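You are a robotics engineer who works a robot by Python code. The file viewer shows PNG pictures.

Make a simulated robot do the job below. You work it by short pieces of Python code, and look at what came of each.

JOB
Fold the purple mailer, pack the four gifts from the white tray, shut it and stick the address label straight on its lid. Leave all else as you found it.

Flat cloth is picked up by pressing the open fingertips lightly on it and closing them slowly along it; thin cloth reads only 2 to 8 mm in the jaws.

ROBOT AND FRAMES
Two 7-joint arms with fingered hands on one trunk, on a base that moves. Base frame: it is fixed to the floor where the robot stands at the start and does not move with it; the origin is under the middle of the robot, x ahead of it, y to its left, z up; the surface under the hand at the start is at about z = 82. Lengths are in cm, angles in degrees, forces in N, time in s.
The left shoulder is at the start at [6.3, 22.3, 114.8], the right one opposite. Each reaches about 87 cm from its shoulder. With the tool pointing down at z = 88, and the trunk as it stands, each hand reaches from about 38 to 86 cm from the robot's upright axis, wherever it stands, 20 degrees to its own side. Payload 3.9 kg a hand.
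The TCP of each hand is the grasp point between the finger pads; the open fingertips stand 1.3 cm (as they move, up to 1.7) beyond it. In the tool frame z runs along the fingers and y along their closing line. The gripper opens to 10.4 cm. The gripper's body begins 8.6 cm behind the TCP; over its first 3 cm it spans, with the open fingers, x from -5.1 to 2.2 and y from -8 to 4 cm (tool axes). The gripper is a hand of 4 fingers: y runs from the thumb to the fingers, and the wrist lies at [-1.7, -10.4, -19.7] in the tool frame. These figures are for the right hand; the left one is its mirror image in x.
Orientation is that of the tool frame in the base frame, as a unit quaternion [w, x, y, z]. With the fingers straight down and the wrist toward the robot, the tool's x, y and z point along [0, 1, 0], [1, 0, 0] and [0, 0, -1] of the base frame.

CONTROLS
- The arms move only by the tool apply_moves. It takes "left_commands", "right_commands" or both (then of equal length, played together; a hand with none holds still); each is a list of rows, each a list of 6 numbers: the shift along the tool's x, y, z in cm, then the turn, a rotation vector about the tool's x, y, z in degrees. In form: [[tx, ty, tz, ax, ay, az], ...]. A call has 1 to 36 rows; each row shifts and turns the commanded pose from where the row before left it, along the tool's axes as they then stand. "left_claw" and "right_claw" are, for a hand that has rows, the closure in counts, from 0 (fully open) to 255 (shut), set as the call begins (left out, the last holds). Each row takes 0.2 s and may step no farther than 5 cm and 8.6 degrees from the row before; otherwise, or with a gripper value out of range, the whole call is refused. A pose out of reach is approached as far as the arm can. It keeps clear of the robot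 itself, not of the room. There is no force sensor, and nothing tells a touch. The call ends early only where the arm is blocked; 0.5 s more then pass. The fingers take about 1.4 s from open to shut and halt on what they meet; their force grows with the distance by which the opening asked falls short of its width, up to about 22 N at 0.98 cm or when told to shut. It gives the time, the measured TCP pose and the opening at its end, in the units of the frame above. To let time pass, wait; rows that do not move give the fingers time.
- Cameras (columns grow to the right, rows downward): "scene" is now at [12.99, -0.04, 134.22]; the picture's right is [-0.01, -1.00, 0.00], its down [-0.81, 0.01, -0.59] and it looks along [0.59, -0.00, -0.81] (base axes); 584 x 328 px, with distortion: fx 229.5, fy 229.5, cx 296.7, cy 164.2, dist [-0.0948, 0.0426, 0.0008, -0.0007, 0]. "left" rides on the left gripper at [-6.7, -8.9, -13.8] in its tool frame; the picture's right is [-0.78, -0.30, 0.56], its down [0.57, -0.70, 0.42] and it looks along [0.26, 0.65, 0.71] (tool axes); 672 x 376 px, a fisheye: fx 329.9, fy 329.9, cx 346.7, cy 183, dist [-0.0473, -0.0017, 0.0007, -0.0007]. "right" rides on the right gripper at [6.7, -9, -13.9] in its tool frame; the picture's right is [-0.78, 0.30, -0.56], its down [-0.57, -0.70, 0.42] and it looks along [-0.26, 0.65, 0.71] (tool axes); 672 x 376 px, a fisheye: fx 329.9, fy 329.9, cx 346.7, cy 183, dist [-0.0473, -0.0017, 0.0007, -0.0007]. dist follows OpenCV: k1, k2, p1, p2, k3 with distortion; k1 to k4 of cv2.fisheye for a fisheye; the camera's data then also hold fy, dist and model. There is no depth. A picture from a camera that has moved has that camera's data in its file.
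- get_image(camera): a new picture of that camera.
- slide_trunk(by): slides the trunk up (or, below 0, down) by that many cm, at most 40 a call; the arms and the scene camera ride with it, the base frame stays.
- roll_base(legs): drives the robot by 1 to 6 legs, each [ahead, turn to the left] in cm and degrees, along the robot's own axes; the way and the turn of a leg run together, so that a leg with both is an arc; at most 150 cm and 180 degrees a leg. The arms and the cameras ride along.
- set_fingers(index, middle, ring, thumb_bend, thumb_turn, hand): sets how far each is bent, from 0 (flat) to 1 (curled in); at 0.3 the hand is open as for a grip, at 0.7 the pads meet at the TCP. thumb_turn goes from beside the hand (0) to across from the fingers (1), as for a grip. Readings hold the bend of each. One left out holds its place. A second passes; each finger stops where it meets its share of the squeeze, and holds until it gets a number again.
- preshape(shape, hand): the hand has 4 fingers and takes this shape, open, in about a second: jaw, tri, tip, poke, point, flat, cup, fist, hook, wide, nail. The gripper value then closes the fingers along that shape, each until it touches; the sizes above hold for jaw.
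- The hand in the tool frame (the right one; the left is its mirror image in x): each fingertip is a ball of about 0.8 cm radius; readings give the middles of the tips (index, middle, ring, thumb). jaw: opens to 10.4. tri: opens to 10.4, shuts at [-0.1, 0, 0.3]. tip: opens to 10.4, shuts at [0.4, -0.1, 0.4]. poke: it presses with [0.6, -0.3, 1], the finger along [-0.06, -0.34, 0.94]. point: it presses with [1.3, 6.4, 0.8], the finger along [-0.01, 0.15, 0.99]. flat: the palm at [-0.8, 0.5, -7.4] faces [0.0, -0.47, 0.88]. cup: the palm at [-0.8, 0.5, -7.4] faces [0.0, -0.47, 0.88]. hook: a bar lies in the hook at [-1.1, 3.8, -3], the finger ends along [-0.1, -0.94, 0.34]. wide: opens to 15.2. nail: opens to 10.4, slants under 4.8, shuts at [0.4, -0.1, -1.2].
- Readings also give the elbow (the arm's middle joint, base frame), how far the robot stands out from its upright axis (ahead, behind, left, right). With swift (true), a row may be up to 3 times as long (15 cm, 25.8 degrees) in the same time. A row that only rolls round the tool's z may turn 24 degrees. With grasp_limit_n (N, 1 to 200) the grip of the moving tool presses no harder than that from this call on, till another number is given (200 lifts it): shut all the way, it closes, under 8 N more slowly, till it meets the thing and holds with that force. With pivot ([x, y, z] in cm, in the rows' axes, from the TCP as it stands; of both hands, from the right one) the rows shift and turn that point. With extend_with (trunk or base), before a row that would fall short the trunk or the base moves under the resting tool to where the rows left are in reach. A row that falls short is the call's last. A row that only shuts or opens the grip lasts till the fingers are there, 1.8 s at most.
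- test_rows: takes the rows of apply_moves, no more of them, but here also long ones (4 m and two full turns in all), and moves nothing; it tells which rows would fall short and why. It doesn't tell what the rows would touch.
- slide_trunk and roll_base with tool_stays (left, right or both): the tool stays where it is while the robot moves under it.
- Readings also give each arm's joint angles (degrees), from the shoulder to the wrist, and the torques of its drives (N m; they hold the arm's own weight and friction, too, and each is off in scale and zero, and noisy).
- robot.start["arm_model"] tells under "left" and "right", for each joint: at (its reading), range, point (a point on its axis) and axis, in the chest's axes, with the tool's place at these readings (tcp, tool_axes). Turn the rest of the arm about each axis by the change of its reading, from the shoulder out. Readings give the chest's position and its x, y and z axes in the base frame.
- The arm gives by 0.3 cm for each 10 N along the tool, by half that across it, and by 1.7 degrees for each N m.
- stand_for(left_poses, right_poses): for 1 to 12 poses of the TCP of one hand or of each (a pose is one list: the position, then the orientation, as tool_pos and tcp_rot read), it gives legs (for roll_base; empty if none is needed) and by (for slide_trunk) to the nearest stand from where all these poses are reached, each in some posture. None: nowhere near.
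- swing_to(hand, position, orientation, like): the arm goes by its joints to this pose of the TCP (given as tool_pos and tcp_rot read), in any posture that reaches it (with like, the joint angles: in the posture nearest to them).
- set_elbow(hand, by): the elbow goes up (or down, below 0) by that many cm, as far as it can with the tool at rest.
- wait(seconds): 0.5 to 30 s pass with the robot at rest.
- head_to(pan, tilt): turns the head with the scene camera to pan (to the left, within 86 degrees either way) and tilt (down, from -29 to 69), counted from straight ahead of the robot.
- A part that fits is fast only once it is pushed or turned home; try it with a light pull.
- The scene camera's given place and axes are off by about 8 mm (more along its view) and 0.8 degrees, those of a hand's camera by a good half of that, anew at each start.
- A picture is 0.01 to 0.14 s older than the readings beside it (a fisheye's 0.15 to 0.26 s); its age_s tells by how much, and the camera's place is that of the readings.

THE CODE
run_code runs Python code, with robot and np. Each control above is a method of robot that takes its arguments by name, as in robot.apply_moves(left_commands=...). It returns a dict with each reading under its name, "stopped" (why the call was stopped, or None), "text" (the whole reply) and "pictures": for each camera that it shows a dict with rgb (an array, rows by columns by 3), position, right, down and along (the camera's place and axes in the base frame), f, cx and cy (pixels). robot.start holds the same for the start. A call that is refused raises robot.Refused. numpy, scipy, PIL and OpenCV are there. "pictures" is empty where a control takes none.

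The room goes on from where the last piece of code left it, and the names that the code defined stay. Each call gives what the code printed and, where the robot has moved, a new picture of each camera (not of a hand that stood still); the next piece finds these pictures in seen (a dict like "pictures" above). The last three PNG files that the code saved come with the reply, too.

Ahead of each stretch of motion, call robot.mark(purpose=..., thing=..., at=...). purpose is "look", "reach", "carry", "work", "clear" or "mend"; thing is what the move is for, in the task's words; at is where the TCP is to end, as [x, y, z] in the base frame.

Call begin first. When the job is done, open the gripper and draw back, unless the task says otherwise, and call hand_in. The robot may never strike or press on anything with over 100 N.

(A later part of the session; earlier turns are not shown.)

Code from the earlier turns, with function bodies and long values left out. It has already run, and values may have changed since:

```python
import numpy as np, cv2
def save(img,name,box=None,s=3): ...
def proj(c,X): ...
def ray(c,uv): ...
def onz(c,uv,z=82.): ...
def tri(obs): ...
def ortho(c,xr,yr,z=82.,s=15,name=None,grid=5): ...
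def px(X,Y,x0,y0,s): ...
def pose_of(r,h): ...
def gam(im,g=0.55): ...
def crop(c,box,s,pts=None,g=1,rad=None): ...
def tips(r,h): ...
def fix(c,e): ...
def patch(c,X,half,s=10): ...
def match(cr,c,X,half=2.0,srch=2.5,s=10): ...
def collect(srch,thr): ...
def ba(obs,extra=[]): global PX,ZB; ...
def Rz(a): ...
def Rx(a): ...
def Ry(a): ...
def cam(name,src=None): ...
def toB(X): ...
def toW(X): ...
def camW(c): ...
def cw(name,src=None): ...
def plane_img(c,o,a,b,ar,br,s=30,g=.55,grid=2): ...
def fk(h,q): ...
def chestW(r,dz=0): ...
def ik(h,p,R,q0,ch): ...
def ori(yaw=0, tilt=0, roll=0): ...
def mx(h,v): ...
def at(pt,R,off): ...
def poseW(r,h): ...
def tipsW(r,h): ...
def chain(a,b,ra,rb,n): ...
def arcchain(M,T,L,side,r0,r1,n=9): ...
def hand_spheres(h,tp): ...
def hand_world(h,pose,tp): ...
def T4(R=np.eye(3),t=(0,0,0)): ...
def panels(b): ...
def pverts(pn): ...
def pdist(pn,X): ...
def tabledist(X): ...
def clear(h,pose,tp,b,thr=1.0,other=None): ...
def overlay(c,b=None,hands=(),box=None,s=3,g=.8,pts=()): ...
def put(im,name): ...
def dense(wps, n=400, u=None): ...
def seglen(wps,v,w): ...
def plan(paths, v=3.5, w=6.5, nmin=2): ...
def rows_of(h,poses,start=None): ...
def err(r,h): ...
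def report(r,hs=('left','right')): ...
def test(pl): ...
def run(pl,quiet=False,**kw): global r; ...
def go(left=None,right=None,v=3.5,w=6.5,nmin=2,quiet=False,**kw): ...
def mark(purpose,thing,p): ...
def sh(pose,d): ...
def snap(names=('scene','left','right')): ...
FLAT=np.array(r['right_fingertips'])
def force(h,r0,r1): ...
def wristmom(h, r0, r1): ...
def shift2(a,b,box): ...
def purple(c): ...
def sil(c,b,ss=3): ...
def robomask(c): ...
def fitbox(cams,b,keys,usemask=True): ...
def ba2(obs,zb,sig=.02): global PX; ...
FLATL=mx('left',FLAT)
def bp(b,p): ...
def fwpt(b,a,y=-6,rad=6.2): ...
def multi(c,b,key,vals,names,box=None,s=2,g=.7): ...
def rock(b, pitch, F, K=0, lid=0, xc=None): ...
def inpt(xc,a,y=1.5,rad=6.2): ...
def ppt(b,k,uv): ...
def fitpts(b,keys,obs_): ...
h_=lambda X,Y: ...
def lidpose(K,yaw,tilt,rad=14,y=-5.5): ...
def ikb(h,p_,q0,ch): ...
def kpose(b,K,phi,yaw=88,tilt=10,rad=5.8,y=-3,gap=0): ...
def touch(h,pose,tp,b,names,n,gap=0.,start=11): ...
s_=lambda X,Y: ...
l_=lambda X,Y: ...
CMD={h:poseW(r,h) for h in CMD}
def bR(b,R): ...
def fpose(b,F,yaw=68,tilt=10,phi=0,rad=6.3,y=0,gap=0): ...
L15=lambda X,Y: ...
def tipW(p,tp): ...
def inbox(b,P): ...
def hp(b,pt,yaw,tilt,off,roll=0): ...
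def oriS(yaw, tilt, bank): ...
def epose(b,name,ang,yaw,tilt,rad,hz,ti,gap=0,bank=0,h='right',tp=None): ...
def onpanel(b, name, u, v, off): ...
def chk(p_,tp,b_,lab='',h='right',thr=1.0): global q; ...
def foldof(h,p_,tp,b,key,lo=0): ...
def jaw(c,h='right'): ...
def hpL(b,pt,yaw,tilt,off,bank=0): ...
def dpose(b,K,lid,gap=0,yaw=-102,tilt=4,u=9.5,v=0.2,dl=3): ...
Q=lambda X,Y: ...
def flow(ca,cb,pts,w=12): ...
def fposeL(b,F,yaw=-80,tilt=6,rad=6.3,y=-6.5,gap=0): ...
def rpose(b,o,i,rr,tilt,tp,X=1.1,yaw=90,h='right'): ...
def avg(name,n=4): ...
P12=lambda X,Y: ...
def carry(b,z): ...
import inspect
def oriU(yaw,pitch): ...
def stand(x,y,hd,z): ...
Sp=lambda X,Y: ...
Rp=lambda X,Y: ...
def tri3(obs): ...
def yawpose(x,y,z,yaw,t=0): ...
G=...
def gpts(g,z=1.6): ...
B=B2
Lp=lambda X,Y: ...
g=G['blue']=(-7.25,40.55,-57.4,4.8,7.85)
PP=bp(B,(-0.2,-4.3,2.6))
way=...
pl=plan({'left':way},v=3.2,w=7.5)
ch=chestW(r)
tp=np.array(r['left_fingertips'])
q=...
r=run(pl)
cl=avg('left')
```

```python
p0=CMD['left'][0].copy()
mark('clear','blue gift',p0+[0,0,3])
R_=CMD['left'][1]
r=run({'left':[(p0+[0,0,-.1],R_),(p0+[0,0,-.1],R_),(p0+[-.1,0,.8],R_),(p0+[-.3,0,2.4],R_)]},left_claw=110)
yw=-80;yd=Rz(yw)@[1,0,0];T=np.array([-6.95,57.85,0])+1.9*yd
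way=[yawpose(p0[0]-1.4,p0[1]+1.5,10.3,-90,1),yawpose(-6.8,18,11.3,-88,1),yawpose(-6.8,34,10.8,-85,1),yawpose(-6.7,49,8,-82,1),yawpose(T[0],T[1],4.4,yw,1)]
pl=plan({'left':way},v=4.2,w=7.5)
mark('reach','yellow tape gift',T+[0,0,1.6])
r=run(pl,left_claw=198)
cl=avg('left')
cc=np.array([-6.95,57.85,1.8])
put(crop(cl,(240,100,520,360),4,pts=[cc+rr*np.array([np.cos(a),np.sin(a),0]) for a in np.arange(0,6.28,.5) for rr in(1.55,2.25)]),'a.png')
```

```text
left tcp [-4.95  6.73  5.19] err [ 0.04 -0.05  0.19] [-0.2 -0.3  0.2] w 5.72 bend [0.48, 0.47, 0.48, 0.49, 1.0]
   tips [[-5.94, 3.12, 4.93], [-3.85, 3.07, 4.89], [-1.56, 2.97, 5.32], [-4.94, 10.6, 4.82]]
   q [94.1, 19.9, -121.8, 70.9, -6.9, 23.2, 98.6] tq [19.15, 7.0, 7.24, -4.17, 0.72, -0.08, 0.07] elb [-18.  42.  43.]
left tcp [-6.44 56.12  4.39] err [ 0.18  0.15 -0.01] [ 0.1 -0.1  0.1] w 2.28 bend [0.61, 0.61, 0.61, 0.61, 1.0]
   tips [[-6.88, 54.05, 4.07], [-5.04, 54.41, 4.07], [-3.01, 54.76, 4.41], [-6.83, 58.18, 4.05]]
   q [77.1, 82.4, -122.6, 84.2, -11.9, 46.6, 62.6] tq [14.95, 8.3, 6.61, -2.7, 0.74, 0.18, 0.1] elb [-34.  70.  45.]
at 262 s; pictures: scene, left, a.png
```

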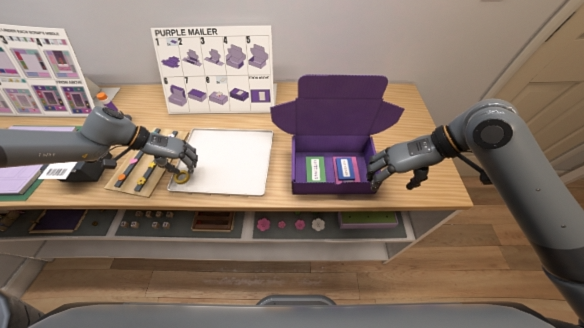

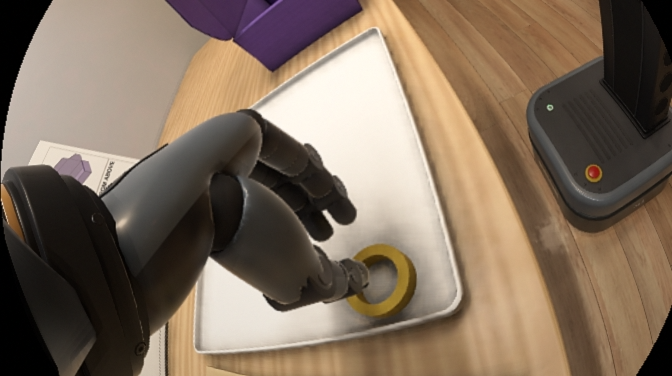

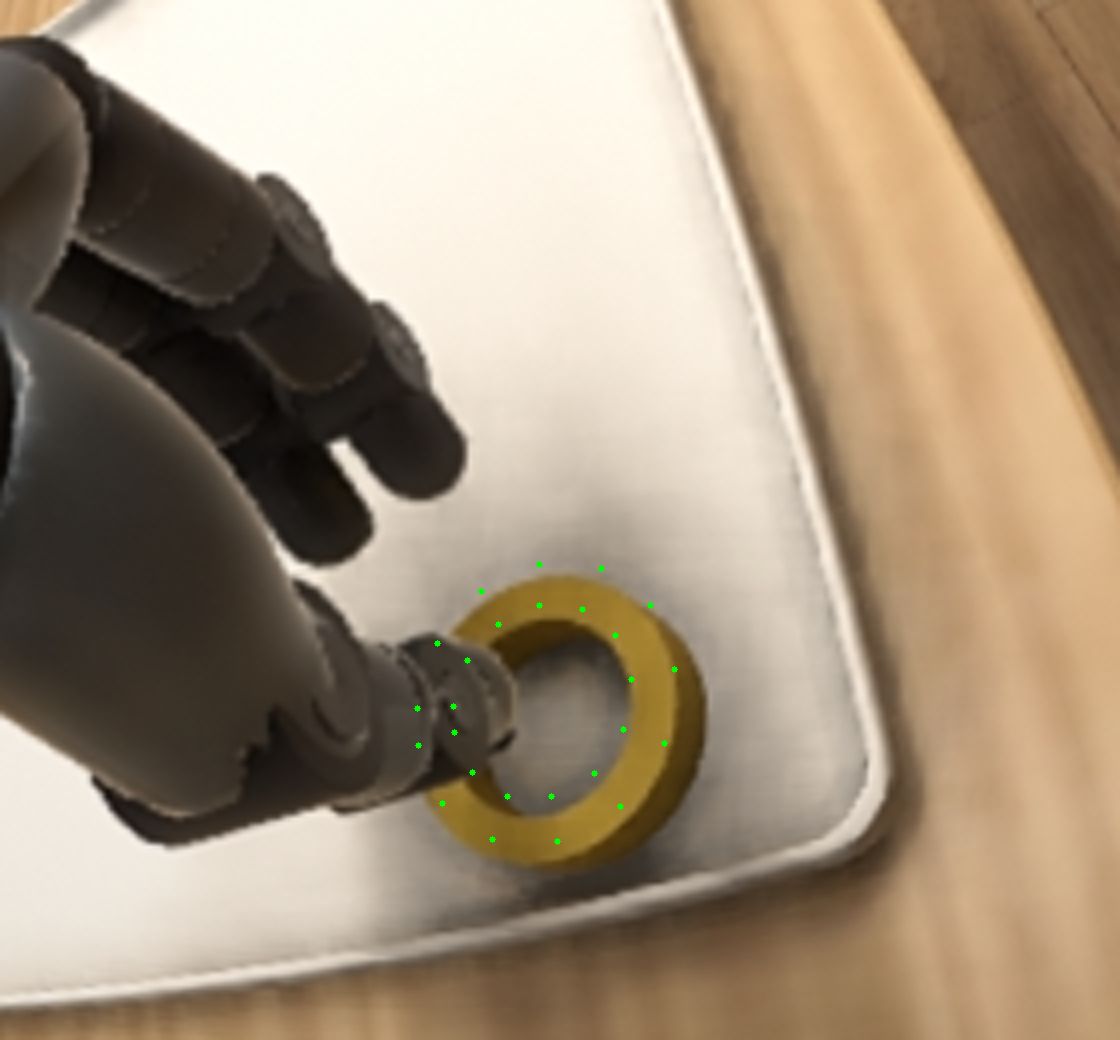

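```python
r=go(left=[yawpose(T[0]-.05,T[1]-.1,1.62,yw,1)],v=1.5,w=5)
r=run({'left':[CMD['left']]*2},left_claw=255,grasp_limit_n=6)
mark('carry','yellow tape gift',bp(B,(0,2.8,2.6)))
r=go(left=[yawpose(T[0],T[1]-.8,4.6,yw,1)],v=1.5,w=5)
cl=avg('left')
put(crop(cl,(240,100,520,360),4),'a.png')
cs=avg('scene');put(crop(cs,(280,130,400,210),9,g=.8),'b.png')
```

```text
left tcp [-6.53 56.02  1.82] err [0.14 0.14 0.2 ] [0.1 0.  0.2] w 2.32 bend [0.61, 0.61, 0.61, 0.61, 1.0]
   tips [[-6.95, 53.94, 1.5], [-5.12, 54.3, 1.5], [-3.09, 54.66, 1.83], [-6.92, 58.08, 1.48]]
   q [73.2, 79.6, -121.5, 82.0, -9.7, 45.0, 59.9] tq [14.46, 8.08, 6.4, -2.55, 0.61, 0.15, 0.06] elb [-33.  69.  44.]
left tcp [-6.54 56.    1.81] err [0.13 0.13 0.19] [ 0.1 -0.1  0.2] w 0.02 bend [0.7, 0.7, 0.72, 0.7, 1.0]
   tips [[-7.17, 55.09, 1.42], [-5.4, 55.51, 1.39], [-3.61, 56.39, 1.85], [-6.71, 56.9, 1.43]]
   q [73.2, 79.6, -121.5, 82.0, -9.7, 45.0, 59.8] tq [14.13, 7.98, 6.53, -2.76, 0.71, 0.3, 0.07] elb [-33.  69.  44.]
left tcp [-6.56 55.32  4.42] err [ 0.06  0.14 -0.18] [ 0.1 -0.1  0.2] w 0.02 bend [0.7, 0.7, 0.72, 0.7, 1.0]
   tips [[-7.12, 54.5, 4.01], [-5.28, 54.79, 3.97], [-3.71, 55.71, 4.44], [-6.78, 56.26, 4.13]]
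   q [77.2, 82.5, -122.0, 85.5, -13.0, 45.5, 64.0] tq [14.5, 7.45, 7.09, -2.99, 0.85, 0.3, 0.07] elb [-34.  70.  45.]
at 266 s; pictures: scene, left, a.png, b.png
```

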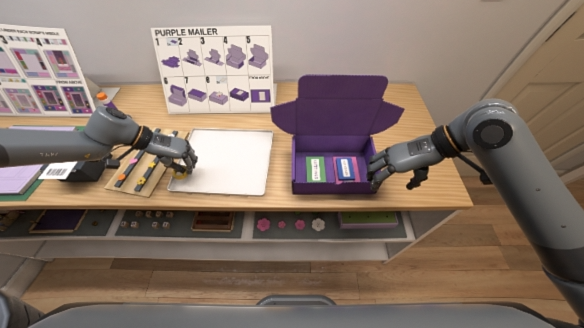

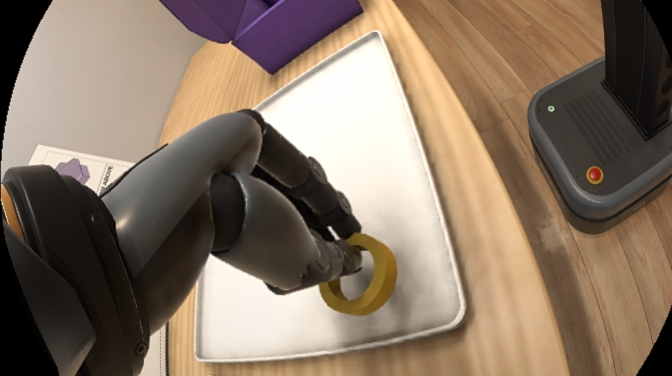

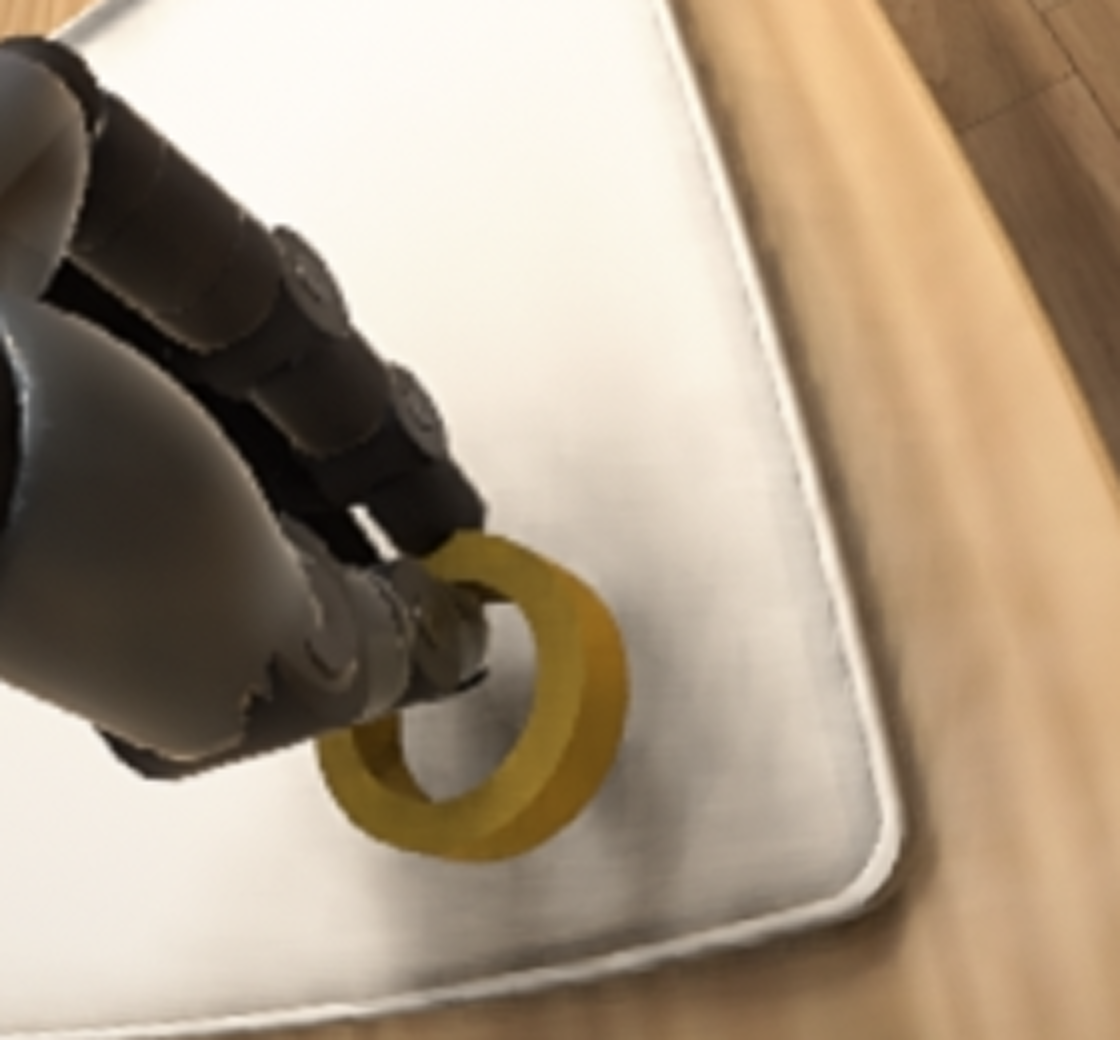

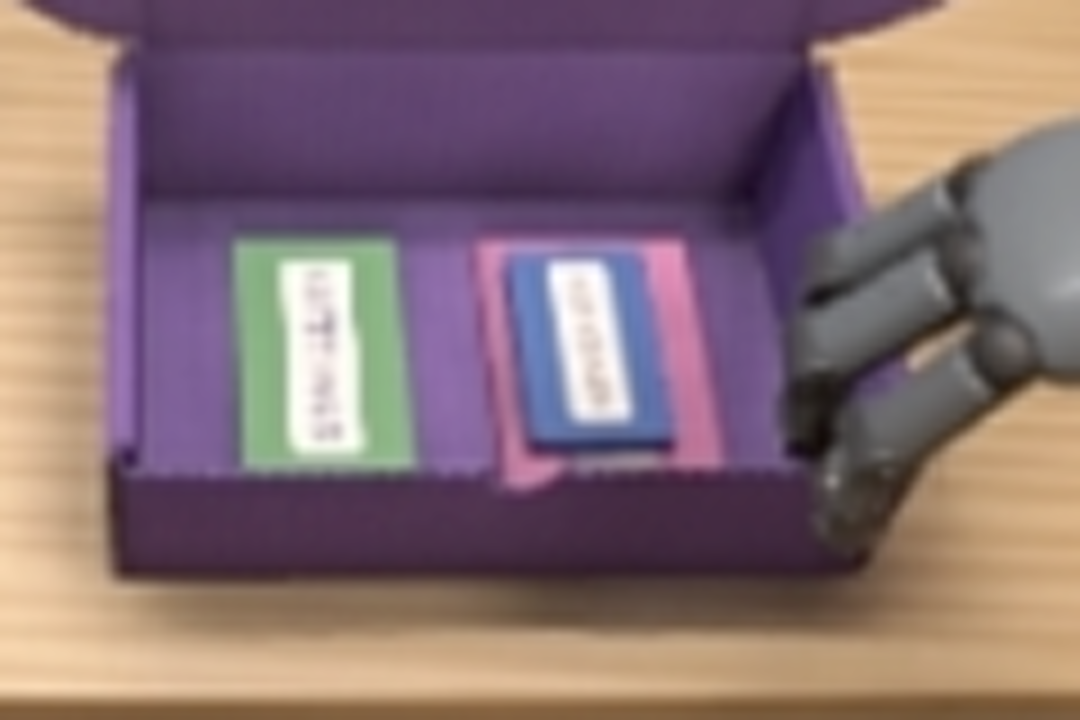

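```python
PP=np.array([-4.7,13.75,2.8])
way=[yawpose(-6.7,48,8,-82,1),yawpose(-6.8,35,11.3,-85,1),yawpose(-6.6,22,11.6,-88,1),yawpose(PP[0]-1.2,PP[1]+1.2,9.8,-88,1),yawpose(PP[0]-.5,PP[1]+.2,5.8,-88,1),yawpose(*PP,-88,1)]
pl=plan({'left':way},v=3.4,w=7.5)
r=run(pl)
cl=avg('left')
put(crop(cl,(200,40,600,376),3,g=.8),'a.png')
```

```text
left tcp [-4.53 13.71  3.06] err [ 0.17 -0.04  0.26] [-0.1  0.2  0.3] w 0.02 bend [0.7, 0.71, 0.72, 0.7, 1.0]
   tips [[-5.19, 12.91, 2.63], [-3.41, 13.24, 2.78], [-1.65, 13.71, 3.06], [-4.7, 14.73, 2.72]]
   q [88.1, 30.8, -118.8, 76.7, -16.5, 22.8, 99.2] tq [20.22, 7.2, 7.76, -2.38, 0.59, -0.22, 0.08] elb [-19.  49.  42.]
at 269 s; pictures: scene, left, a.png
```

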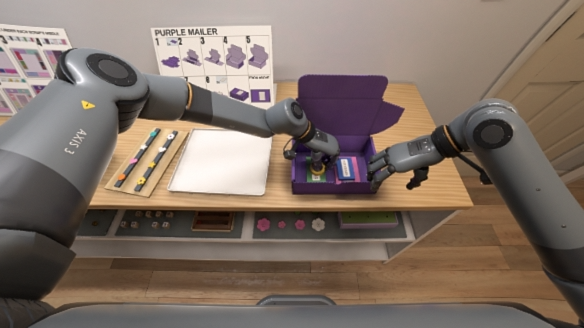

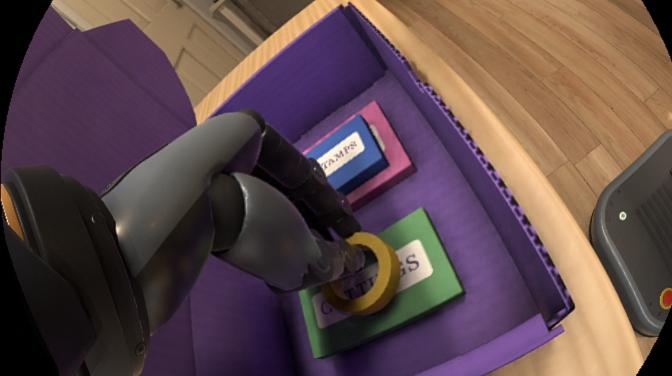

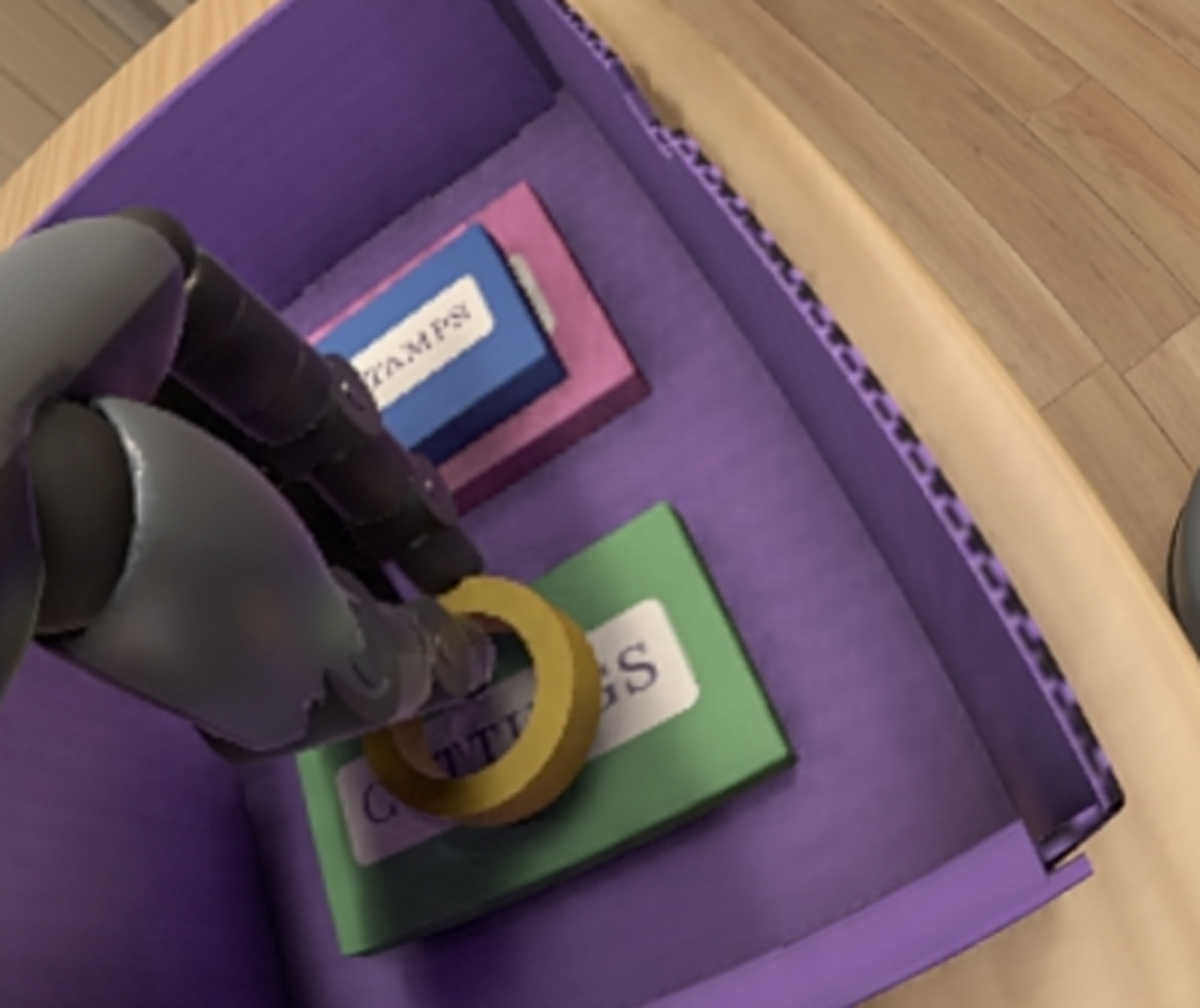

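```python
p0=CMD['left'][0].copy();R_=CMD['left'][1]
r=run({'left':[(p0+[0,0,-.3],R_),(p0+[0,0,-.5],R_)]})
mark('clear','yellow tape gift',p0+[-2.5,3,10])
pl=plan({'left':[(p0+[-.1,0,2],R_),(p0+[-1,.6,7],R_),yawpose(p0[0]-4.5,p0[1]+6,14.5,-80,6)]},v=3.2,w=7)
pl['left']=[CMD['left']]*2+pl['left']
r=run(pl,left_claw=200)
cl=avg('left');cs=avg('scene');cr=avg('right')
put(crop(cl,(200,40,600,376),3,g=.8),'a.png')
put(crop(cs,(260,60,420,210),6,g=.8),'b.png')
B=fitbox([cs,cl,cr],dict(B),['x','y','yaw','lid','K','F']);print(B)
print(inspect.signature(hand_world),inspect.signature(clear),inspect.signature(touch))
hw=hand_world('right',(np.zeros(3),np.eye(3)),FLAT);print(type(hw));print(hw)
```

```text
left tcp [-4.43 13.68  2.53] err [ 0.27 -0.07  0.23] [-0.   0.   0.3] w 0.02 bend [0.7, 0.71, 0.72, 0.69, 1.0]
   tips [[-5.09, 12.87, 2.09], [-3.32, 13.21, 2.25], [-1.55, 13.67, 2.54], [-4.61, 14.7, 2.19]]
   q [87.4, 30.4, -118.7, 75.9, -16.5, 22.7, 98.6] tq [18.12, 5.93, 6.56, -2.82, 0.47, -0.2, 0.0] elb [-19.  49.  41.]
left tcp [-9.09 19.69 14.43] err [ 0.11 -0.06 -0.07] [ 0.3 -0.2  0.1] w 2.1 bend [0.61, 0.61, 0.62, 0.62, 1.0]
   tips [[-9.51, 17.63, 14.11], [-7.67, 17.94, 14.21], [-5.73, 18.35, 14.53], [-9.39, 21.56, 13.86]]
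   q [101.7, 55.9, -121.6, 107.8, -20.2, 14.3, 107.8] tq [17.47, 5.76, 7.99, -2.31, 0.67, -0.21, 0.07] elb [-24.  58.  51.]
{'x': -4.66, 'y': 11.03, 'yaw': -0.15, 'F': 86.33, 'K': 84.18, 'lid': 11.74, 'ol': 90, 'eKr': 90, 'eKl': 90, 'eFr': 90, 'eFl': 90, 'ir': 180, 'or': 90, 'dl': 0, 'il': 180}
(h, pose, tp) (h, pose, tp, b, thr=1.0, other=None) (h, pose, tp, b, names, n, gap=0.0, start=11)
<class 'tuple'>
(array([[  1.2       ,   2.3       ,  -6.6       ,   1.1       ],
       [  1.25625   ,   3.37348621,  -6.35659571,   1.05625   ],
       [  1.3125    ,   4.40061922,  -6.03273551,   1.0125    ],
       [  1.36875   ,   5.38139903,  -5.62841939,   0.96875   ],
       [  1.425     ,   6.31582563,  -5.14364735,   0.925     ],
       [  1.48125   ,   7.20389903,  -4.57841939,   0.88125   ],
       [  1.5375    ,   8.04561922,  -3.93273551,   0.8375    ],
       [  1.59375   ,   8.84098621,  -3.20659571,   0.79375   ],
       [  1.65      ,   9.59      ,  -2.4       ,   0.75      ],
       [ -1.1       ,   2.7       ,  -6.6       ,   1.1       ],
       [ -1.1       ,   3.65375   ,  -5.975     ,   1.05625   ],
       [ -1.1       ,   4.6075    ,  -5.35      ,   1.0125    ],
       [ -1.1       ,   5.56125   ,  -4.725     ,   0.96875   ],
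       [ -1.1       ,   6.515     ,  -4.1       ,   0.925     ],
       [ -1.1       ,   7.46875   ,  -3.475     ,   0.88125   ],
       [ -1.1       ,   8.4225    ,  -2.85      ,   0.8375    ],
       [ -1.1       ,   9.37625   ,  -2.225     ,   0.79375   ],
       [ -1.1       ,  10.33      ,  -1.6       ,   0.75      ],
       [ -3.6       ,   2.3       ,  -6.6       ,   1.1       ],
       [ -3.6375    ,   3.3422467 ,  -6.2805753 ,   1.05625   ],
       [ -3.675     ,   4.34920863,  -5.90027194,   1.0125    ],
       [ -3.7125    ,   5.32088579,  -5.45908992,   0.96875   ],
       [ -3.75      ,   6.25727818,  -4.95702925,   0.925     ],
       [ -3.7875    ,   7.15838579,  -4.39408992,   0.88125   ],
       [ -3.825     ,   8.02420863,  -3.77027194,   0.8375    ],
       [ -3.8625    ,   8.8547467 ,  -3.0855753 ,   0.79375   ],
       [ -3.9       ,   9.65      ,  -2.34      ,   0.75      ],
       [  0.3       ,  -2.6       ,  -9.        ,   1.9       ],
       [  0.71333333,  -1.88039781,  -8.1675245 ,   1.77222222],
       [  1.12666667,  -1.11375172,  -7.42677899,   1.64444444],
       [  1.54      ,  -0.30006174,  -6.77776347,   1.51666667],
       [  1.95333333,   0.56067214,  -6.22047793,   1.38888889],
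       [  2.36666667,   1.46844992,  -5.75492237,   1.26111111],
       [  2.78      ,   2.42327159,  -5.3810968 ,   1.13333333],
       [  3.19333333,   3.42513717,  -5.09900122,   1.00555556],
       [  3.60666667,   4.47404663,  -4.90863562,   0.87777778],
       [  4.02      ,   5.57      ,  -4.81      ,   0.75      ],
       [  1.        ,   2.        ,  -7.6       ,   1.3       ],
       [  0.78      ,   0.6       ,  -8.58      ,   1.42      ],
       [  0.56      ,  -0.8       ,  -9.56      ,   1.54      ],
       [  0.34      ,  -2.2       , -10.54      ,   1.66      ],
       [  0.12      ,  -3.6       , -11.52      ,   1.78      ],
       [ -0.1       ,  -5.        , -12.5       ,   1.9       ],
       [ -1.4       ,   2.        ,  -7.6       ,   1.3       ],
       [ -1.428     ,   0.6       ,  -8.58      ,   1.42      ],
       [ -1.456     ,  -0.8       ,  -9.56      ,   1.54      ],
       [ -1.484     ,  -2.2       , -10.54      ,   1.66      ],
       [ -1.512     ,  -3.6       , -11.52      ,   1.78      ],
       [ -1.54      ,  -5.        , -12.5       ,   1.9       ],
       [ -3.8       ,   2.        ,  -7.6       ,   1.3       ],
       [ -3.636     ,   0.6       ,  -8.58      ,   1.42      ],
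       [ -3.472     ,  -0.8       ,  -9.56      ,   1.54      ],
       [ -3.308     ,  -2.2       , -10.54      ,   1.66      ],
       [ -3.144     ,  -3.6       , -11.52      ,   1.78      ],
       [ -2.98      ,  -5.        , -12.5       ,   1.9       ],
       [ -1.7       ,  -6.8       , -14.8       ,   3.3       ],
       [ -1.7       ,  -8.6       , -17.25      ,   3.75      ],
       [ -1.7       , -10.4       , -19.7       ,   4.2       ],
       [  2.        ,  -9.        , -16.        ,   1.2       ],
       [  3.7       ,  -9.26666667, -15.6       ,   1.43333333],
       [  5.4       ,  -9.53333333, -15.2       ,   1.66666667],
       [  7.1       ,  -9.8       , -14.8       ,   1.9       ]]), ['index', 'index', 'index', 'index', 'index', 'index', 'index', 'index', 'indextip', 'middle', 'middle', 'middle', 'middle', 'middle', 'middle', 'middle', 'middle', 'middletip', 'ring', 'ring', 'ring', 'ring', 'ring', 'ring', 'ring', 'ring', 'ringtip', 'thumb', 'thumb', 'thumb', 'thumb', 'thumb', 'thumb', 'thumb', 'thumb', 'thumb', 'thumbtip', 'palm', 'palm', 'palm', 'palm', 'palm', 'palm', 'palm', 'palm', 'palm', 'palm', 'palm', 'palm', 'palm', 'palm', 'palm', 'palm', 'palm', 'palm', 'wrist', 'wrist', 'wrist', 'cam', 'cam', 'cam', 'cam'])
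at 273 s; pictures: scene, left, a.png, b.png
```

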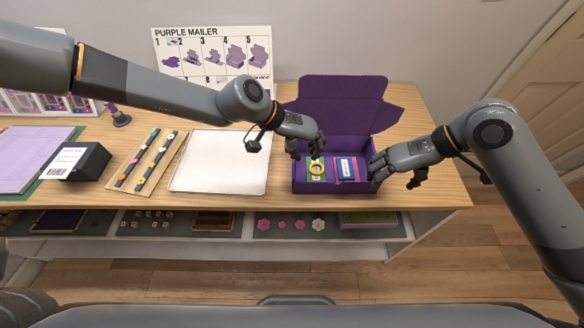

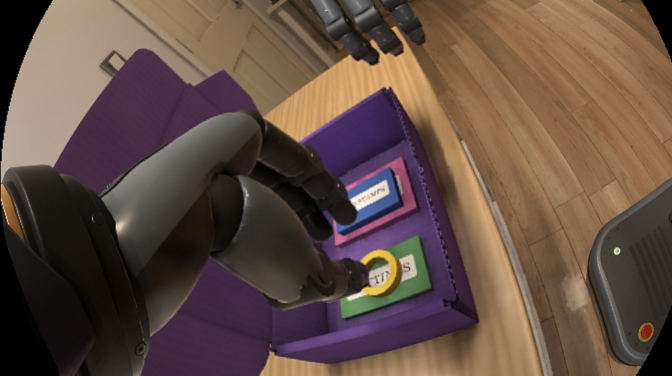

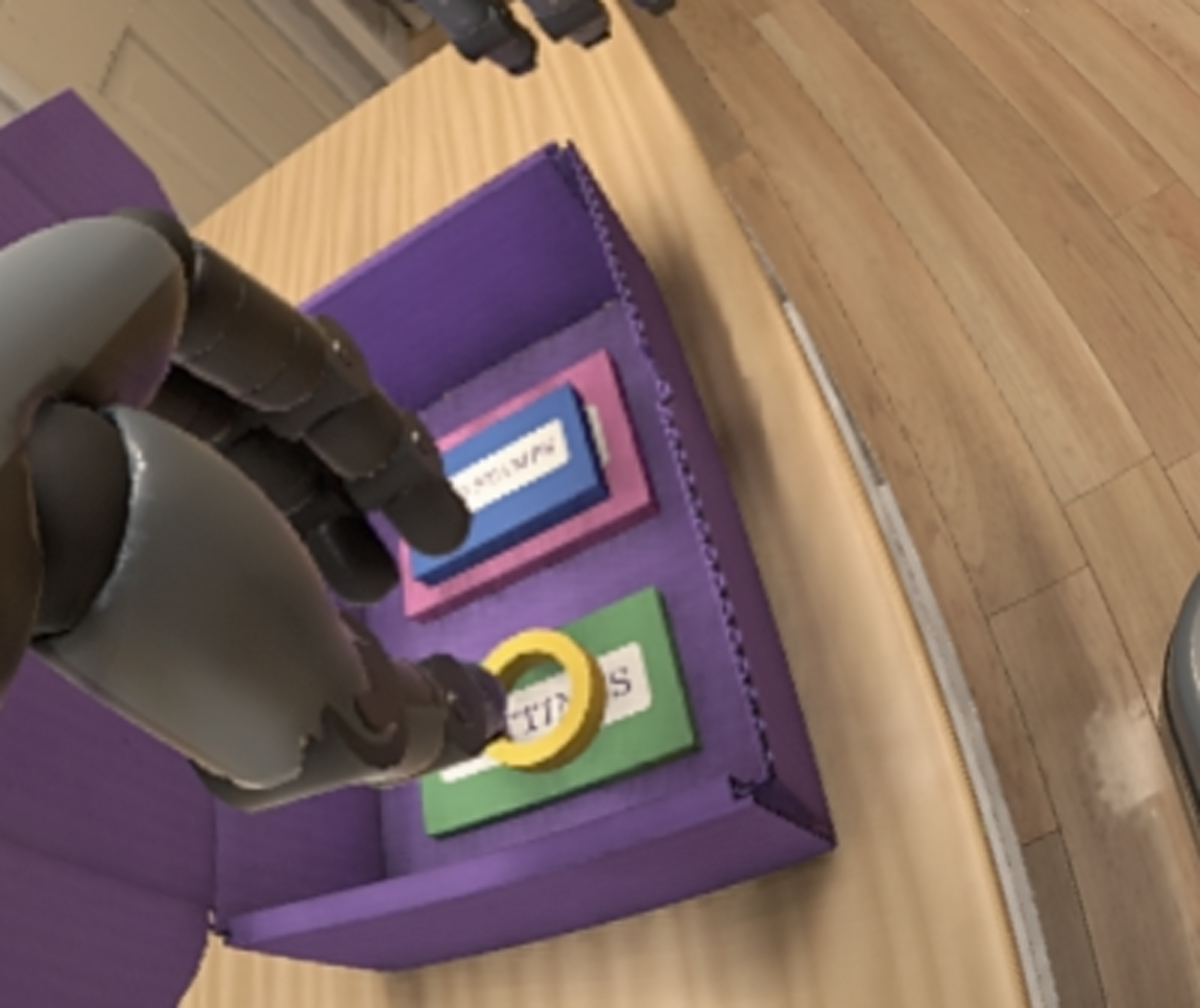

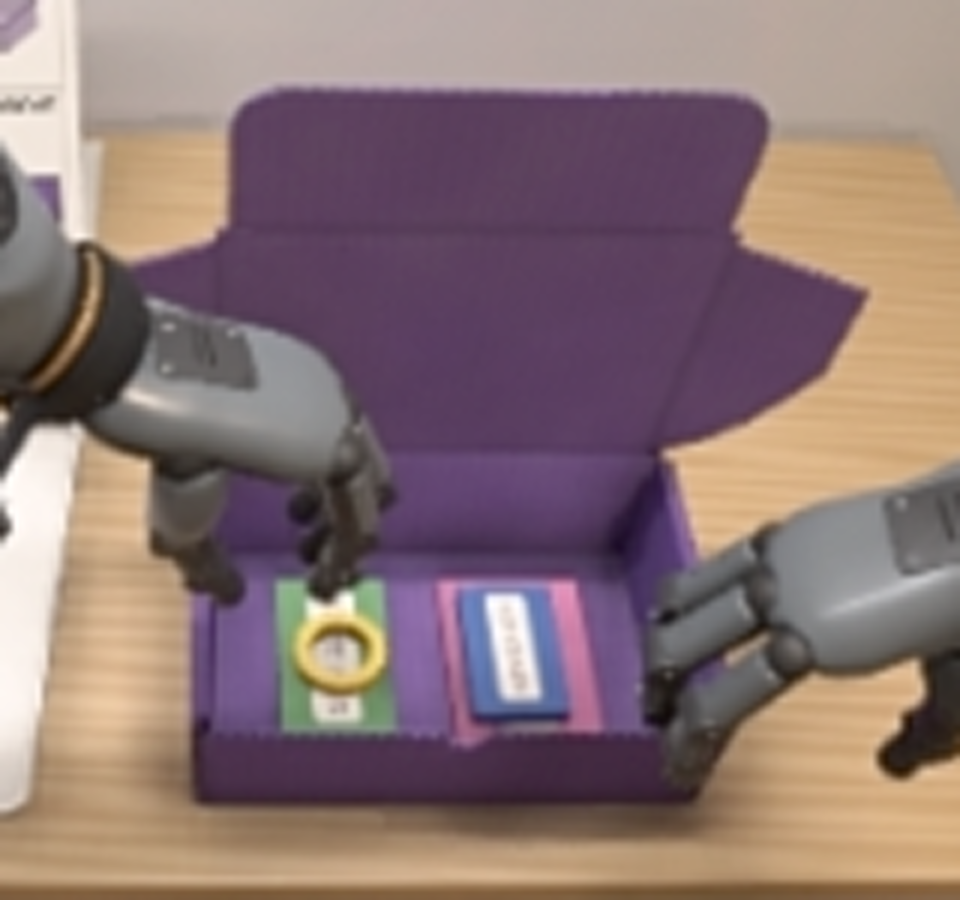

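```python
SG={'left':1,'right':-1}
def oriP(h,th,p,bank=0):
    s=SG[h];Rr=Rz(-s*th)@Ry(p)@Rx(bank*s)
    f=Rr@[1,0,0];m=Rr@[0,-s,0];y=.857*f-.516*m;z=.516*f+.857*m
    return np.array([np.cross(y,z),y,z]).T
FL={'left':np.array(FLATL),'right':np.array(FLAT)}
print(FL)
def hinge(b): return np.array([8+7.9*np.cos(np.radians(b['K'])),0,.12+7.9*np.sin(np.radians(b['K']))])
def alpha(b): return 180-b['K']-b['lid']
def flappt(b,h,al,phi,u,v,off=0):
    a=np.radians(al);ph=np.radians(phi);e=np.array([-np.cos(a),0,np.sin(a)]);n=np.array([-np.sin(a),0,-np.cos(a)]);Y=np.array([0,SG[h],0.])
    return hinge(b)+u*e+11.4*Y+v*(np.cos(ph)*Y+np.sin(ph)*n)+off*(np.sin(ph)*Y-np.cos(ph)*n)
print(alpha(B),bp(B,flappt(B,'left',alpha(B),0,12.5,6.9)),bp(B,flappt(B,'right',alpha(B),0,12.5,6.9)))
print([k for k in panels(B)] if isinstance(panels(B),dict) else type(panels(B)))
def padE(b,h,al,phi,th,p,gap=0,dx=0,u=11.3,s=2.3):
    R=oriP(h,th,p);m=R@[0,-.516,.857]
    A=flappt(b,h,al,phi,u,6.9)-m*(.93+gap)+[dx,0,0]
    return at(bp(b,A),bR(b,R),FL[h][1]-s*np.array([0,.836,.548]))
def padT(b,h,al,phi,th,p,u=11.1,v=4.7,out=0):
    return at(bp(b,flappt(b,h,al,phi,u,v,.87)+[0,SG[h]*out,0]),bR(b,oriP(h,th,p)),FL[h][1])
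al=alpha(B)
ch=chestW(r)
for h in('left','right'):
    pre=sh(padE(B,h,al,0,26,5,gap=2.5,dx=0),np.array([-6,SG[h]*3,0.]))
    W=[pre,padE(B,h,al,0,28,5,gap=.8,dx=1.2),padE(B,h,al,25,28,5),padE(B,h,al,45,25,5),padE(B,h,al,65,18,5),padE(B,h,al,80,10,5),padT(B,h,al,102,10,5),padT(B,h,60,102,10,18),padT(B,h,40,102,10,32)]
    pl=plan({h:W},v=3,w=7)
    q=r[h+'_joint angles'];print(h,q)
    for i,p_ in enumerate(pl[h]):
        x=ik(h,*p_,q,ch);q=x[0]
        if i%2==0 or i==len(pl[h])-1:print(np.round(p_[0],1),np.round(q).astype(int),round(x[1],2))
    t=test(pl)
```

```text
{'left': array([[-1.65,  9.59, -2.4 ],
       [ 1.1 , 10.33, -1.6 ],
       [ 3.9 ,  9.65, -2.34],
       [-4.02,  5.57, -4.81]]), 'right': array([[ 1.65,  9.59, -2.4 ],
       [-1.1 , 10.33, -1.6 ],
       [-3.9 ,  9.65, -2.34],
       [ 4.02,  5.57, -4.81]])}
84.08 [ 2.89972485 29.31027135 20.41261439] [ 2.80390639 -7.28960322 20.41261439]
['base', 'F', 'K', 'lid', 'tuck', 'eFl', 'eKl', 'dl', 'ol', 'il', 'eFr', 'eKr', 'dr', 'or', 'ir']
left [101.7, 55.9, -121.6, 107.8, -20.2, 14.3, 107.8]
[-9.2 20.5 14.7] [  94   60 -114  107  -30   18  116] 0.0
[-9.3 23.2 15.7] [  78   69 -101  109  -26   20  116] 0.0
[-9.3 25.4 16.6] [ 63  75 -90 113 -14  20 110] 0.0
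[-9.4 27.2 17.4] [ 49  78 -79 116  -1  19 105] 0.0
[-9.4 28.7 18.1] [ 33  79 -66 119   9  17 103] 0.0
[-9.4 29.7 18.8] [ 19  77 -54 122  14  15 105] 0.0
[-9.5 30.5 19.3] [  8  73 -44 123  14  13 109] 0.0
[-9.5 31.1 19.8] [  1  69 -38 125  13  10 113] 0.0
[-9.5 31.5 20.2] [ -4  66 -34 126  12   8 117] 0.0
[-9.5 31.7 20.5] [ -7  63 -32 127  12   7 119] 0.0
[-9.5 31.7 20.7] [ -8  62 -31 127  12   6 121] 0.0
[-9.5 31.8 20.8] [ -9  61 -31 128  12   5 122] 0.0
[-8.2 31.1 20.8] [ -4  61 -33 126  15   5 121] 0.0
[-3.6 28.1 20.8] [  9  57 -41 120  26   2 113] 0.0
[-5.6 26.7 20.7] [  5  55 -39 123  26  -2 109] 0.0
[-9.3 24.5 20.3] [ -4  46 -38 128  10  -7 114] 0.0
[-10.4  20.7  20.1] [-13  26 -40 128 -12 -17 115] 0.0
[-10.7  17.1  20.3] [-17  12 -44 125 -24 -20 113] 0.0
[-13.3  17.   19.2] [-18  16 -48 131 -23 -32 116] 0.0
[-14.4  16.9  17.8] [-17  16 -49 134 -17 -45 115] 0.0
[-14.7  16.8  16.6] [-18  11 -48 135 -12 -55 110] 0.0
41 rows: every row is in reach
left fingertips at the last pose, as now bent (base frame): [[42.6, -18.8, 98.5], [41.6, -18.3, 96.9], [40.6, -17.6, 95.3], [38.8, -19.4, 99.6]]
right [-2.8, 50.7, 4.7, 135.8, 88.4, -91.7, -42.6]
[-18.1  -0.8  15. ] [ -5  65   4 134  99 -79 -43] 0.0
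[-18.   -2.8  15.9] [-11  70  10 127 113 -73 -42] 0.0
[-17.8  -4.5  16.6] [-13  63  15 121 118 -76 -36] 0.0
[-17.5  -5.9  17.4] [-15  55  20 117 120 -79 -27] 0.0
[-17.1  -7.   18.1] [-16  48  24 114 121 -80 -18] 0.0
[-16.6  -7.8  18.7] [-17  42  27 113 120 -80  -9] 0.0
[-16.   -8.5  19.2] [-17  36  30 114 118 -79   0] 0.0
[-15.3  -9.   19.6] [-17  32  31 114 116 -77   8] 0.0
[-14.4  -9.3  20. ] [-17  29  32 115 113 -76  14] 0.0
[-13.5  -9.5  20.4] [-17  27  33 115 111 -75  19] 0.0
[-12.4  -9.7  20.6] [-16  26  33 115 110 -73  23] 0.0
[-11.3  -9.7  20.7] [-14  25  32 115 108 -72  26] 0.0
[-10.   -9.7  20.8] [-12  25  31 113 107 -72  28] 0.0
[-7.3 -8.7 20.8] [ -8  26  28 110 105 -71  28] 0.0
[-3.4 -5.8 20.8] [ -1  26  23 106 101 -68  29] 0.0
[-6.2 -4.5 20.6] [ -7  24  23 113 101 -67  30] 0.0
[-9.6 -2.1 20.3] [-16  21  21 123  98 -62  32] 0.0
[-10.4   1.6  20.1] [-25  16  12 135  83 -47  38] 0.0
[-10.8   5.   20.3] [-29  14   2 140  68 -39  45] 0.0
[-13.4   5.1  19.2] [-36  53 -10 142  32 -11 100] 0.01
[-14.5   5.2  17.8] [-36  69 -12 140   0  -9 145] 0.0
[-14.7   5.3  16.6] [-35  77 -13 141   6 -13 149] 0.0
43 rows: every row is in reach
right fingertips at the last pose, as now bent (base frame): [[42.1, -31.8, 97.7], [41.0, -31.8, 95.8], [39.6, -32.1, 94.1], [35.3, -27.4, 100.7]]
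at 273 s; pictures: scene
```

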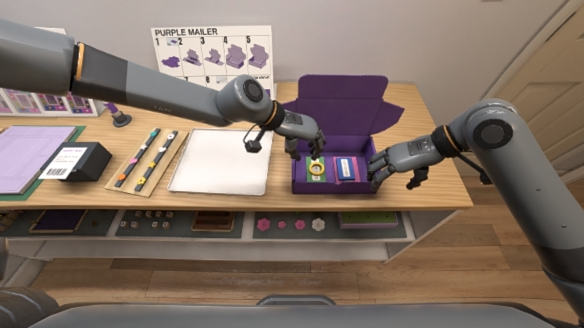

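```python
def bstate(b,al,phi,tau=0): return dict(b,lid=180-b['K']-al,dl=phi,dr=phi,tuck=tau)
ST=[('E',84,0,28,5,.8,1.2),('E',84,25,28,5,0,0),('E',84,45,27,5,0,0),('E',84,65,25,5,0,0),('T',84,82,24,5),('T',84,102,23,5),('T',62,102,23,15),('T',50,102,23,22),('T',40,102,23,27)]
for h in('left','right'):
    pre=sh(padE(B,h,al,0,26,5,gap=2.5,dx=0),np.array([-6,SG[h]*3,0.]))
    q=r[h+'_joint angles']
    for p_ in plan({h:[pre]},v=3,w=7)[h]:q=ik(h,*p_,q,ch)[0]
    last=pre
    for s in ST:
        p_=padE(B,h,s[1],s[2],s[3],s[4],s[5],s[6]) if s[0]=='E' else padT(B,h,*s[1:])
        for k in np.linspace(.25,1,4):x=ik(h,last[0]+(p_[0]-last[0])*k,p_[1],q,ch);q=x[0]
        last=p_
        print(h,s[:3],np.round(inbox(B,tipW(p_,FL[h])[1]),1),np.round(q).astype(int),round(x[1],2),clear(h,p_,FL[h],bstate(B,s[1],s[2]),1.2))
```

```text
left ('E', 84, 0) [[11.6 18.7 19. ]] [ 11  56 -41 119  29   1 111] 0.0 []
left ('E', 84, 25) [[ 7.1 17.3 18.7]] [  1  53 -38 126  21  -2 111] 0.0 ['dl-middle 0.0']
left ('E', 84, 45) [[ 5.2 16.  18.5]] [ -2  49 -39 127   9  -4 117] 0.0 ['dl-middle 0.0']
left ('E', 84, 65) [[ 3.8 14.1 18.4]] [ -5  43 -40 128   0  -8 120] 0.0 ['dl-middletip -0.0']
left ('T', 84, 82) [[ 3.1 12.9 18.5]] [ -6  40 -41 128  -4 -11 120] 0.0 ['dl-middletip 0.0']
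left ('T', 84, 102) [[ 2.9 11.3 18.5]] [ -7  35 -43 128  -7 -14 119] 0.0 ['dl-middletip 0.0']
left ('T', 62, 102) [[-0.6 11.3 15.5]] [ -6  42 -47 134  -9 -24 128] 0.0 ['dl-middletip 0.0']
left ('T', 50, 102) [[-2.  11.3 13.4]] [ -4  45 -50 137  -5 -31 130] 0.0 ['dl-indextip -0.1']
left ('T', 40, 102) [[-2.8 11.3 11.5]] [ -3  45 -51 138  -1 -37 128] 0.0 ['tuck-thumbtip 1.2', 'eFl-ringtip 0.8', 'dl-indextip -0.3', 'ol-ringtip 0.6', 'il-ringtip 0.7']
right ('E', 84, 0) [[ 11.6 -18.7  19. ]] [ -1  26  22 106 101 -67  29] 0.0 []
right ('E', 84, 25) [[  7.1 -17.3  18.7]] [-10  24  23 116 102 -67  30] 0.0 ['dr-middle 0.0']
right ('E', 84, 45) [[  5.2 -16.   18.5]] [-14  22  22 121 101 -65  30] 0.0 ['dr-middle 0.0']
right ('E', 84, 65) [[  3.8 -14.1  18.4]] [-19  21  19 127  98 -59  31] 0.0 ['dr-middletip -0.0']
right ('T', 84, 82) [[  3.1 -12.9  18.5]] [-22  23  16 130  97 -55  32] 0.0 ['dr-middletip 0.0']
right ('T', 84, 102) [[  2.9 -11.3  18.5]] [-24  25  12 133  96 -49  34] 0.0 ['dr-middletip 0.0']
right ('T', 62, 102) [[ -0.6 -11.3  15.5]] [-31  30  12 139  89 -49  45] 0.0 ['dr-middletip 0.0']
right ('T', 50, 102) [[ -2.  -11.3  13.4]] [-31  28  11 141  80 -55  52] 0.0 ['dr-indextip -0.1']
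right ('T', 40, 102) [[ -2.8 -11.3  11.5]] [-29  22  11 141  73 -64  55] 0.0 ['tuck-thumbtip 1.2', 'eFr-ringtip 0.8', 'dr-indextip -0.3', 'or-ringtip 0.6', 'ir-ringtip 0.7']
at 273 s; pictures: none, as the robot has not moved
```

```python
PRE={h:sh(padE(B,h,al,0,26,5,gap=2.5,dx=0),np.array([-6,SG[h]*2.5,0.])) for h in SG}
pl=plan({h:[PRE[h]] for h in SG},v=3.5,w=8)
print({h:len(pl[h]) for h in pl})
for h in SG:print(h,[clear(h,p_,jaw(0,h),B,2.5) for p_ in pl[h]])
t=test(pl)
if 'every row is in reach' in t:
    mark('reach','purple mailer dust flaps',PRE['left'][0])
    r=run(pl,left_claw=0,right_claw=0)
    robot.preshape(shape='flat',hand='left');r=robot.preshape(shape='flat',hand='right')
    for h in SG:print(h,r[h+'_fingertips'],r[h+'_joint angles'])
```

```text
{'left': 17, 'right': 17}
left [[], [], [], [], [], [], [], [], [], [], [], [], [], [], [], [], []]
right [[], [], [], [], [], [], [], [], [], [], [], [], [], [], [], [], []]
17 rows: every row is in reach
left fingertips at the last pose, as now bent (base frame): [[50.0, -6.0, 103.6], [49.9, -5.8, 101.7], [49.8, -5.3, 99.7], [46.1, -5.4, 103.1]]
right fingertips at the last pose, as now bent (base frame): [[45.0, -45.8, 103.8], [44.9, -45.9, 101.6], [44.6, -46.3, 99.4], [36.8, -43.7, 103.3]]
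left tcp [-9.53 31.28 21.05] err [-0.04  0.02  0.24] [ 0.2 -0.3  0.2] w 10.41 bend [0.3, 0.3, 0.3, 0.29, 0.98]
   tips [[-3.58, 31.42, 21.79], [-3.72, 31.41, 19.52], [-3.82, 31.85, 17.15], [-15.61, 30.69, 21.46]]
   q [-8.2, 61.8, -29.1, 132.5, 41.1, 0.4, 95.0] tq [7.13, 7.94, 6.52, 5.73, -1.03, 1.04, -0.06] elb [-50.  70.  26.]
right tcp [-9.51 -9.33 20.99] err [ 0.08 -0.12  0.18] [-0.2  0.  -0.4] w 9.5 bend [0.31, 0.3, 0.3, 0.36, 0.98]
   tips [[-3.74, -9.58, 21.76], [-3.73, -9.59, 19.47], [-3.98, -10.06, 17.1], [-15.47, -8.59, 21.42]]
   q [-15.3, 33.3, 26.7, 112.7, 113.6, -63.9, 25.8] tq [5.31, 9.71, 7.43, 6.92, 0.77, 0.72, -0.09] elb [-55. -17.  18.]
left [[-1.63, 9.14, -2.02], [1.09, 10.53, -1.89], [3.89, 9.74, -2.36], [-4.01, 5.5, -4.66]] [-8.2, 61.8, -29.2, 132.4, 41.1, 0.5, 94.9]
right [[1.63, 9.52, -2.3], [-1.17, 9.97, -1.28], [-3.81, 9.18, -1.83], [4.99, 5.03, -4.39]] [-15.2, 33.3, 26.7, 112.6, 113.6, -63.9, 25.6]
at 279 s; pictures: scene, right, left
```

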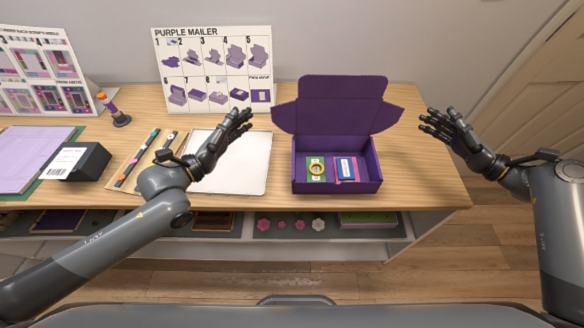

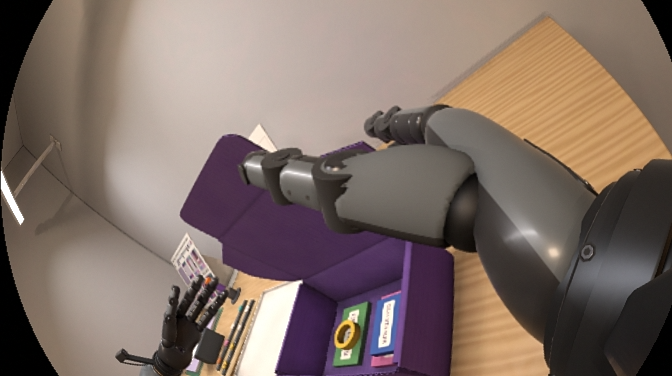

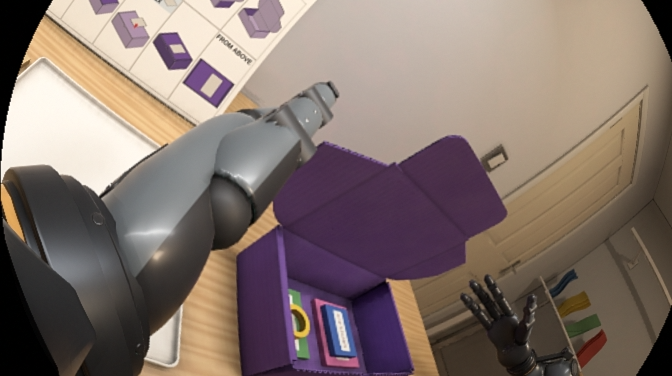

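```python
cl=avg('left');cs=avg('scene');cr=avg('right')
B=fitbox([cs,cl,cr],dict(B,dr=0,tuck=0),['x','y','yaw','lid','K','F','dl','dr','tuck']);print(B)
put(overlay(cl,B,box=(220,100,540,376),s=4),'a.png')
put(overlay(cr,B,box=(160,100,480,376),s=4),'b.png')
put(overlay(cs,B,box=(200,60,480,210),s=5),'c.png')
```

```text
{'x': -4.73, 'y': 10.81, 'yaw': 0.06, 'F': 87.32, 'K': 84.25, 'lid': 11.01, 'ol': 90, 'eKr': 90, 'eKl': 90, 'eFr': 90, 'eFl': 90, 'ir': 180, 'or': 90, 'dl': 0.06, 'il': 180, 'dr': 4.01, 'tuck': -1.0}
at 279 s; pictures: a.png, b.png, c.png
```

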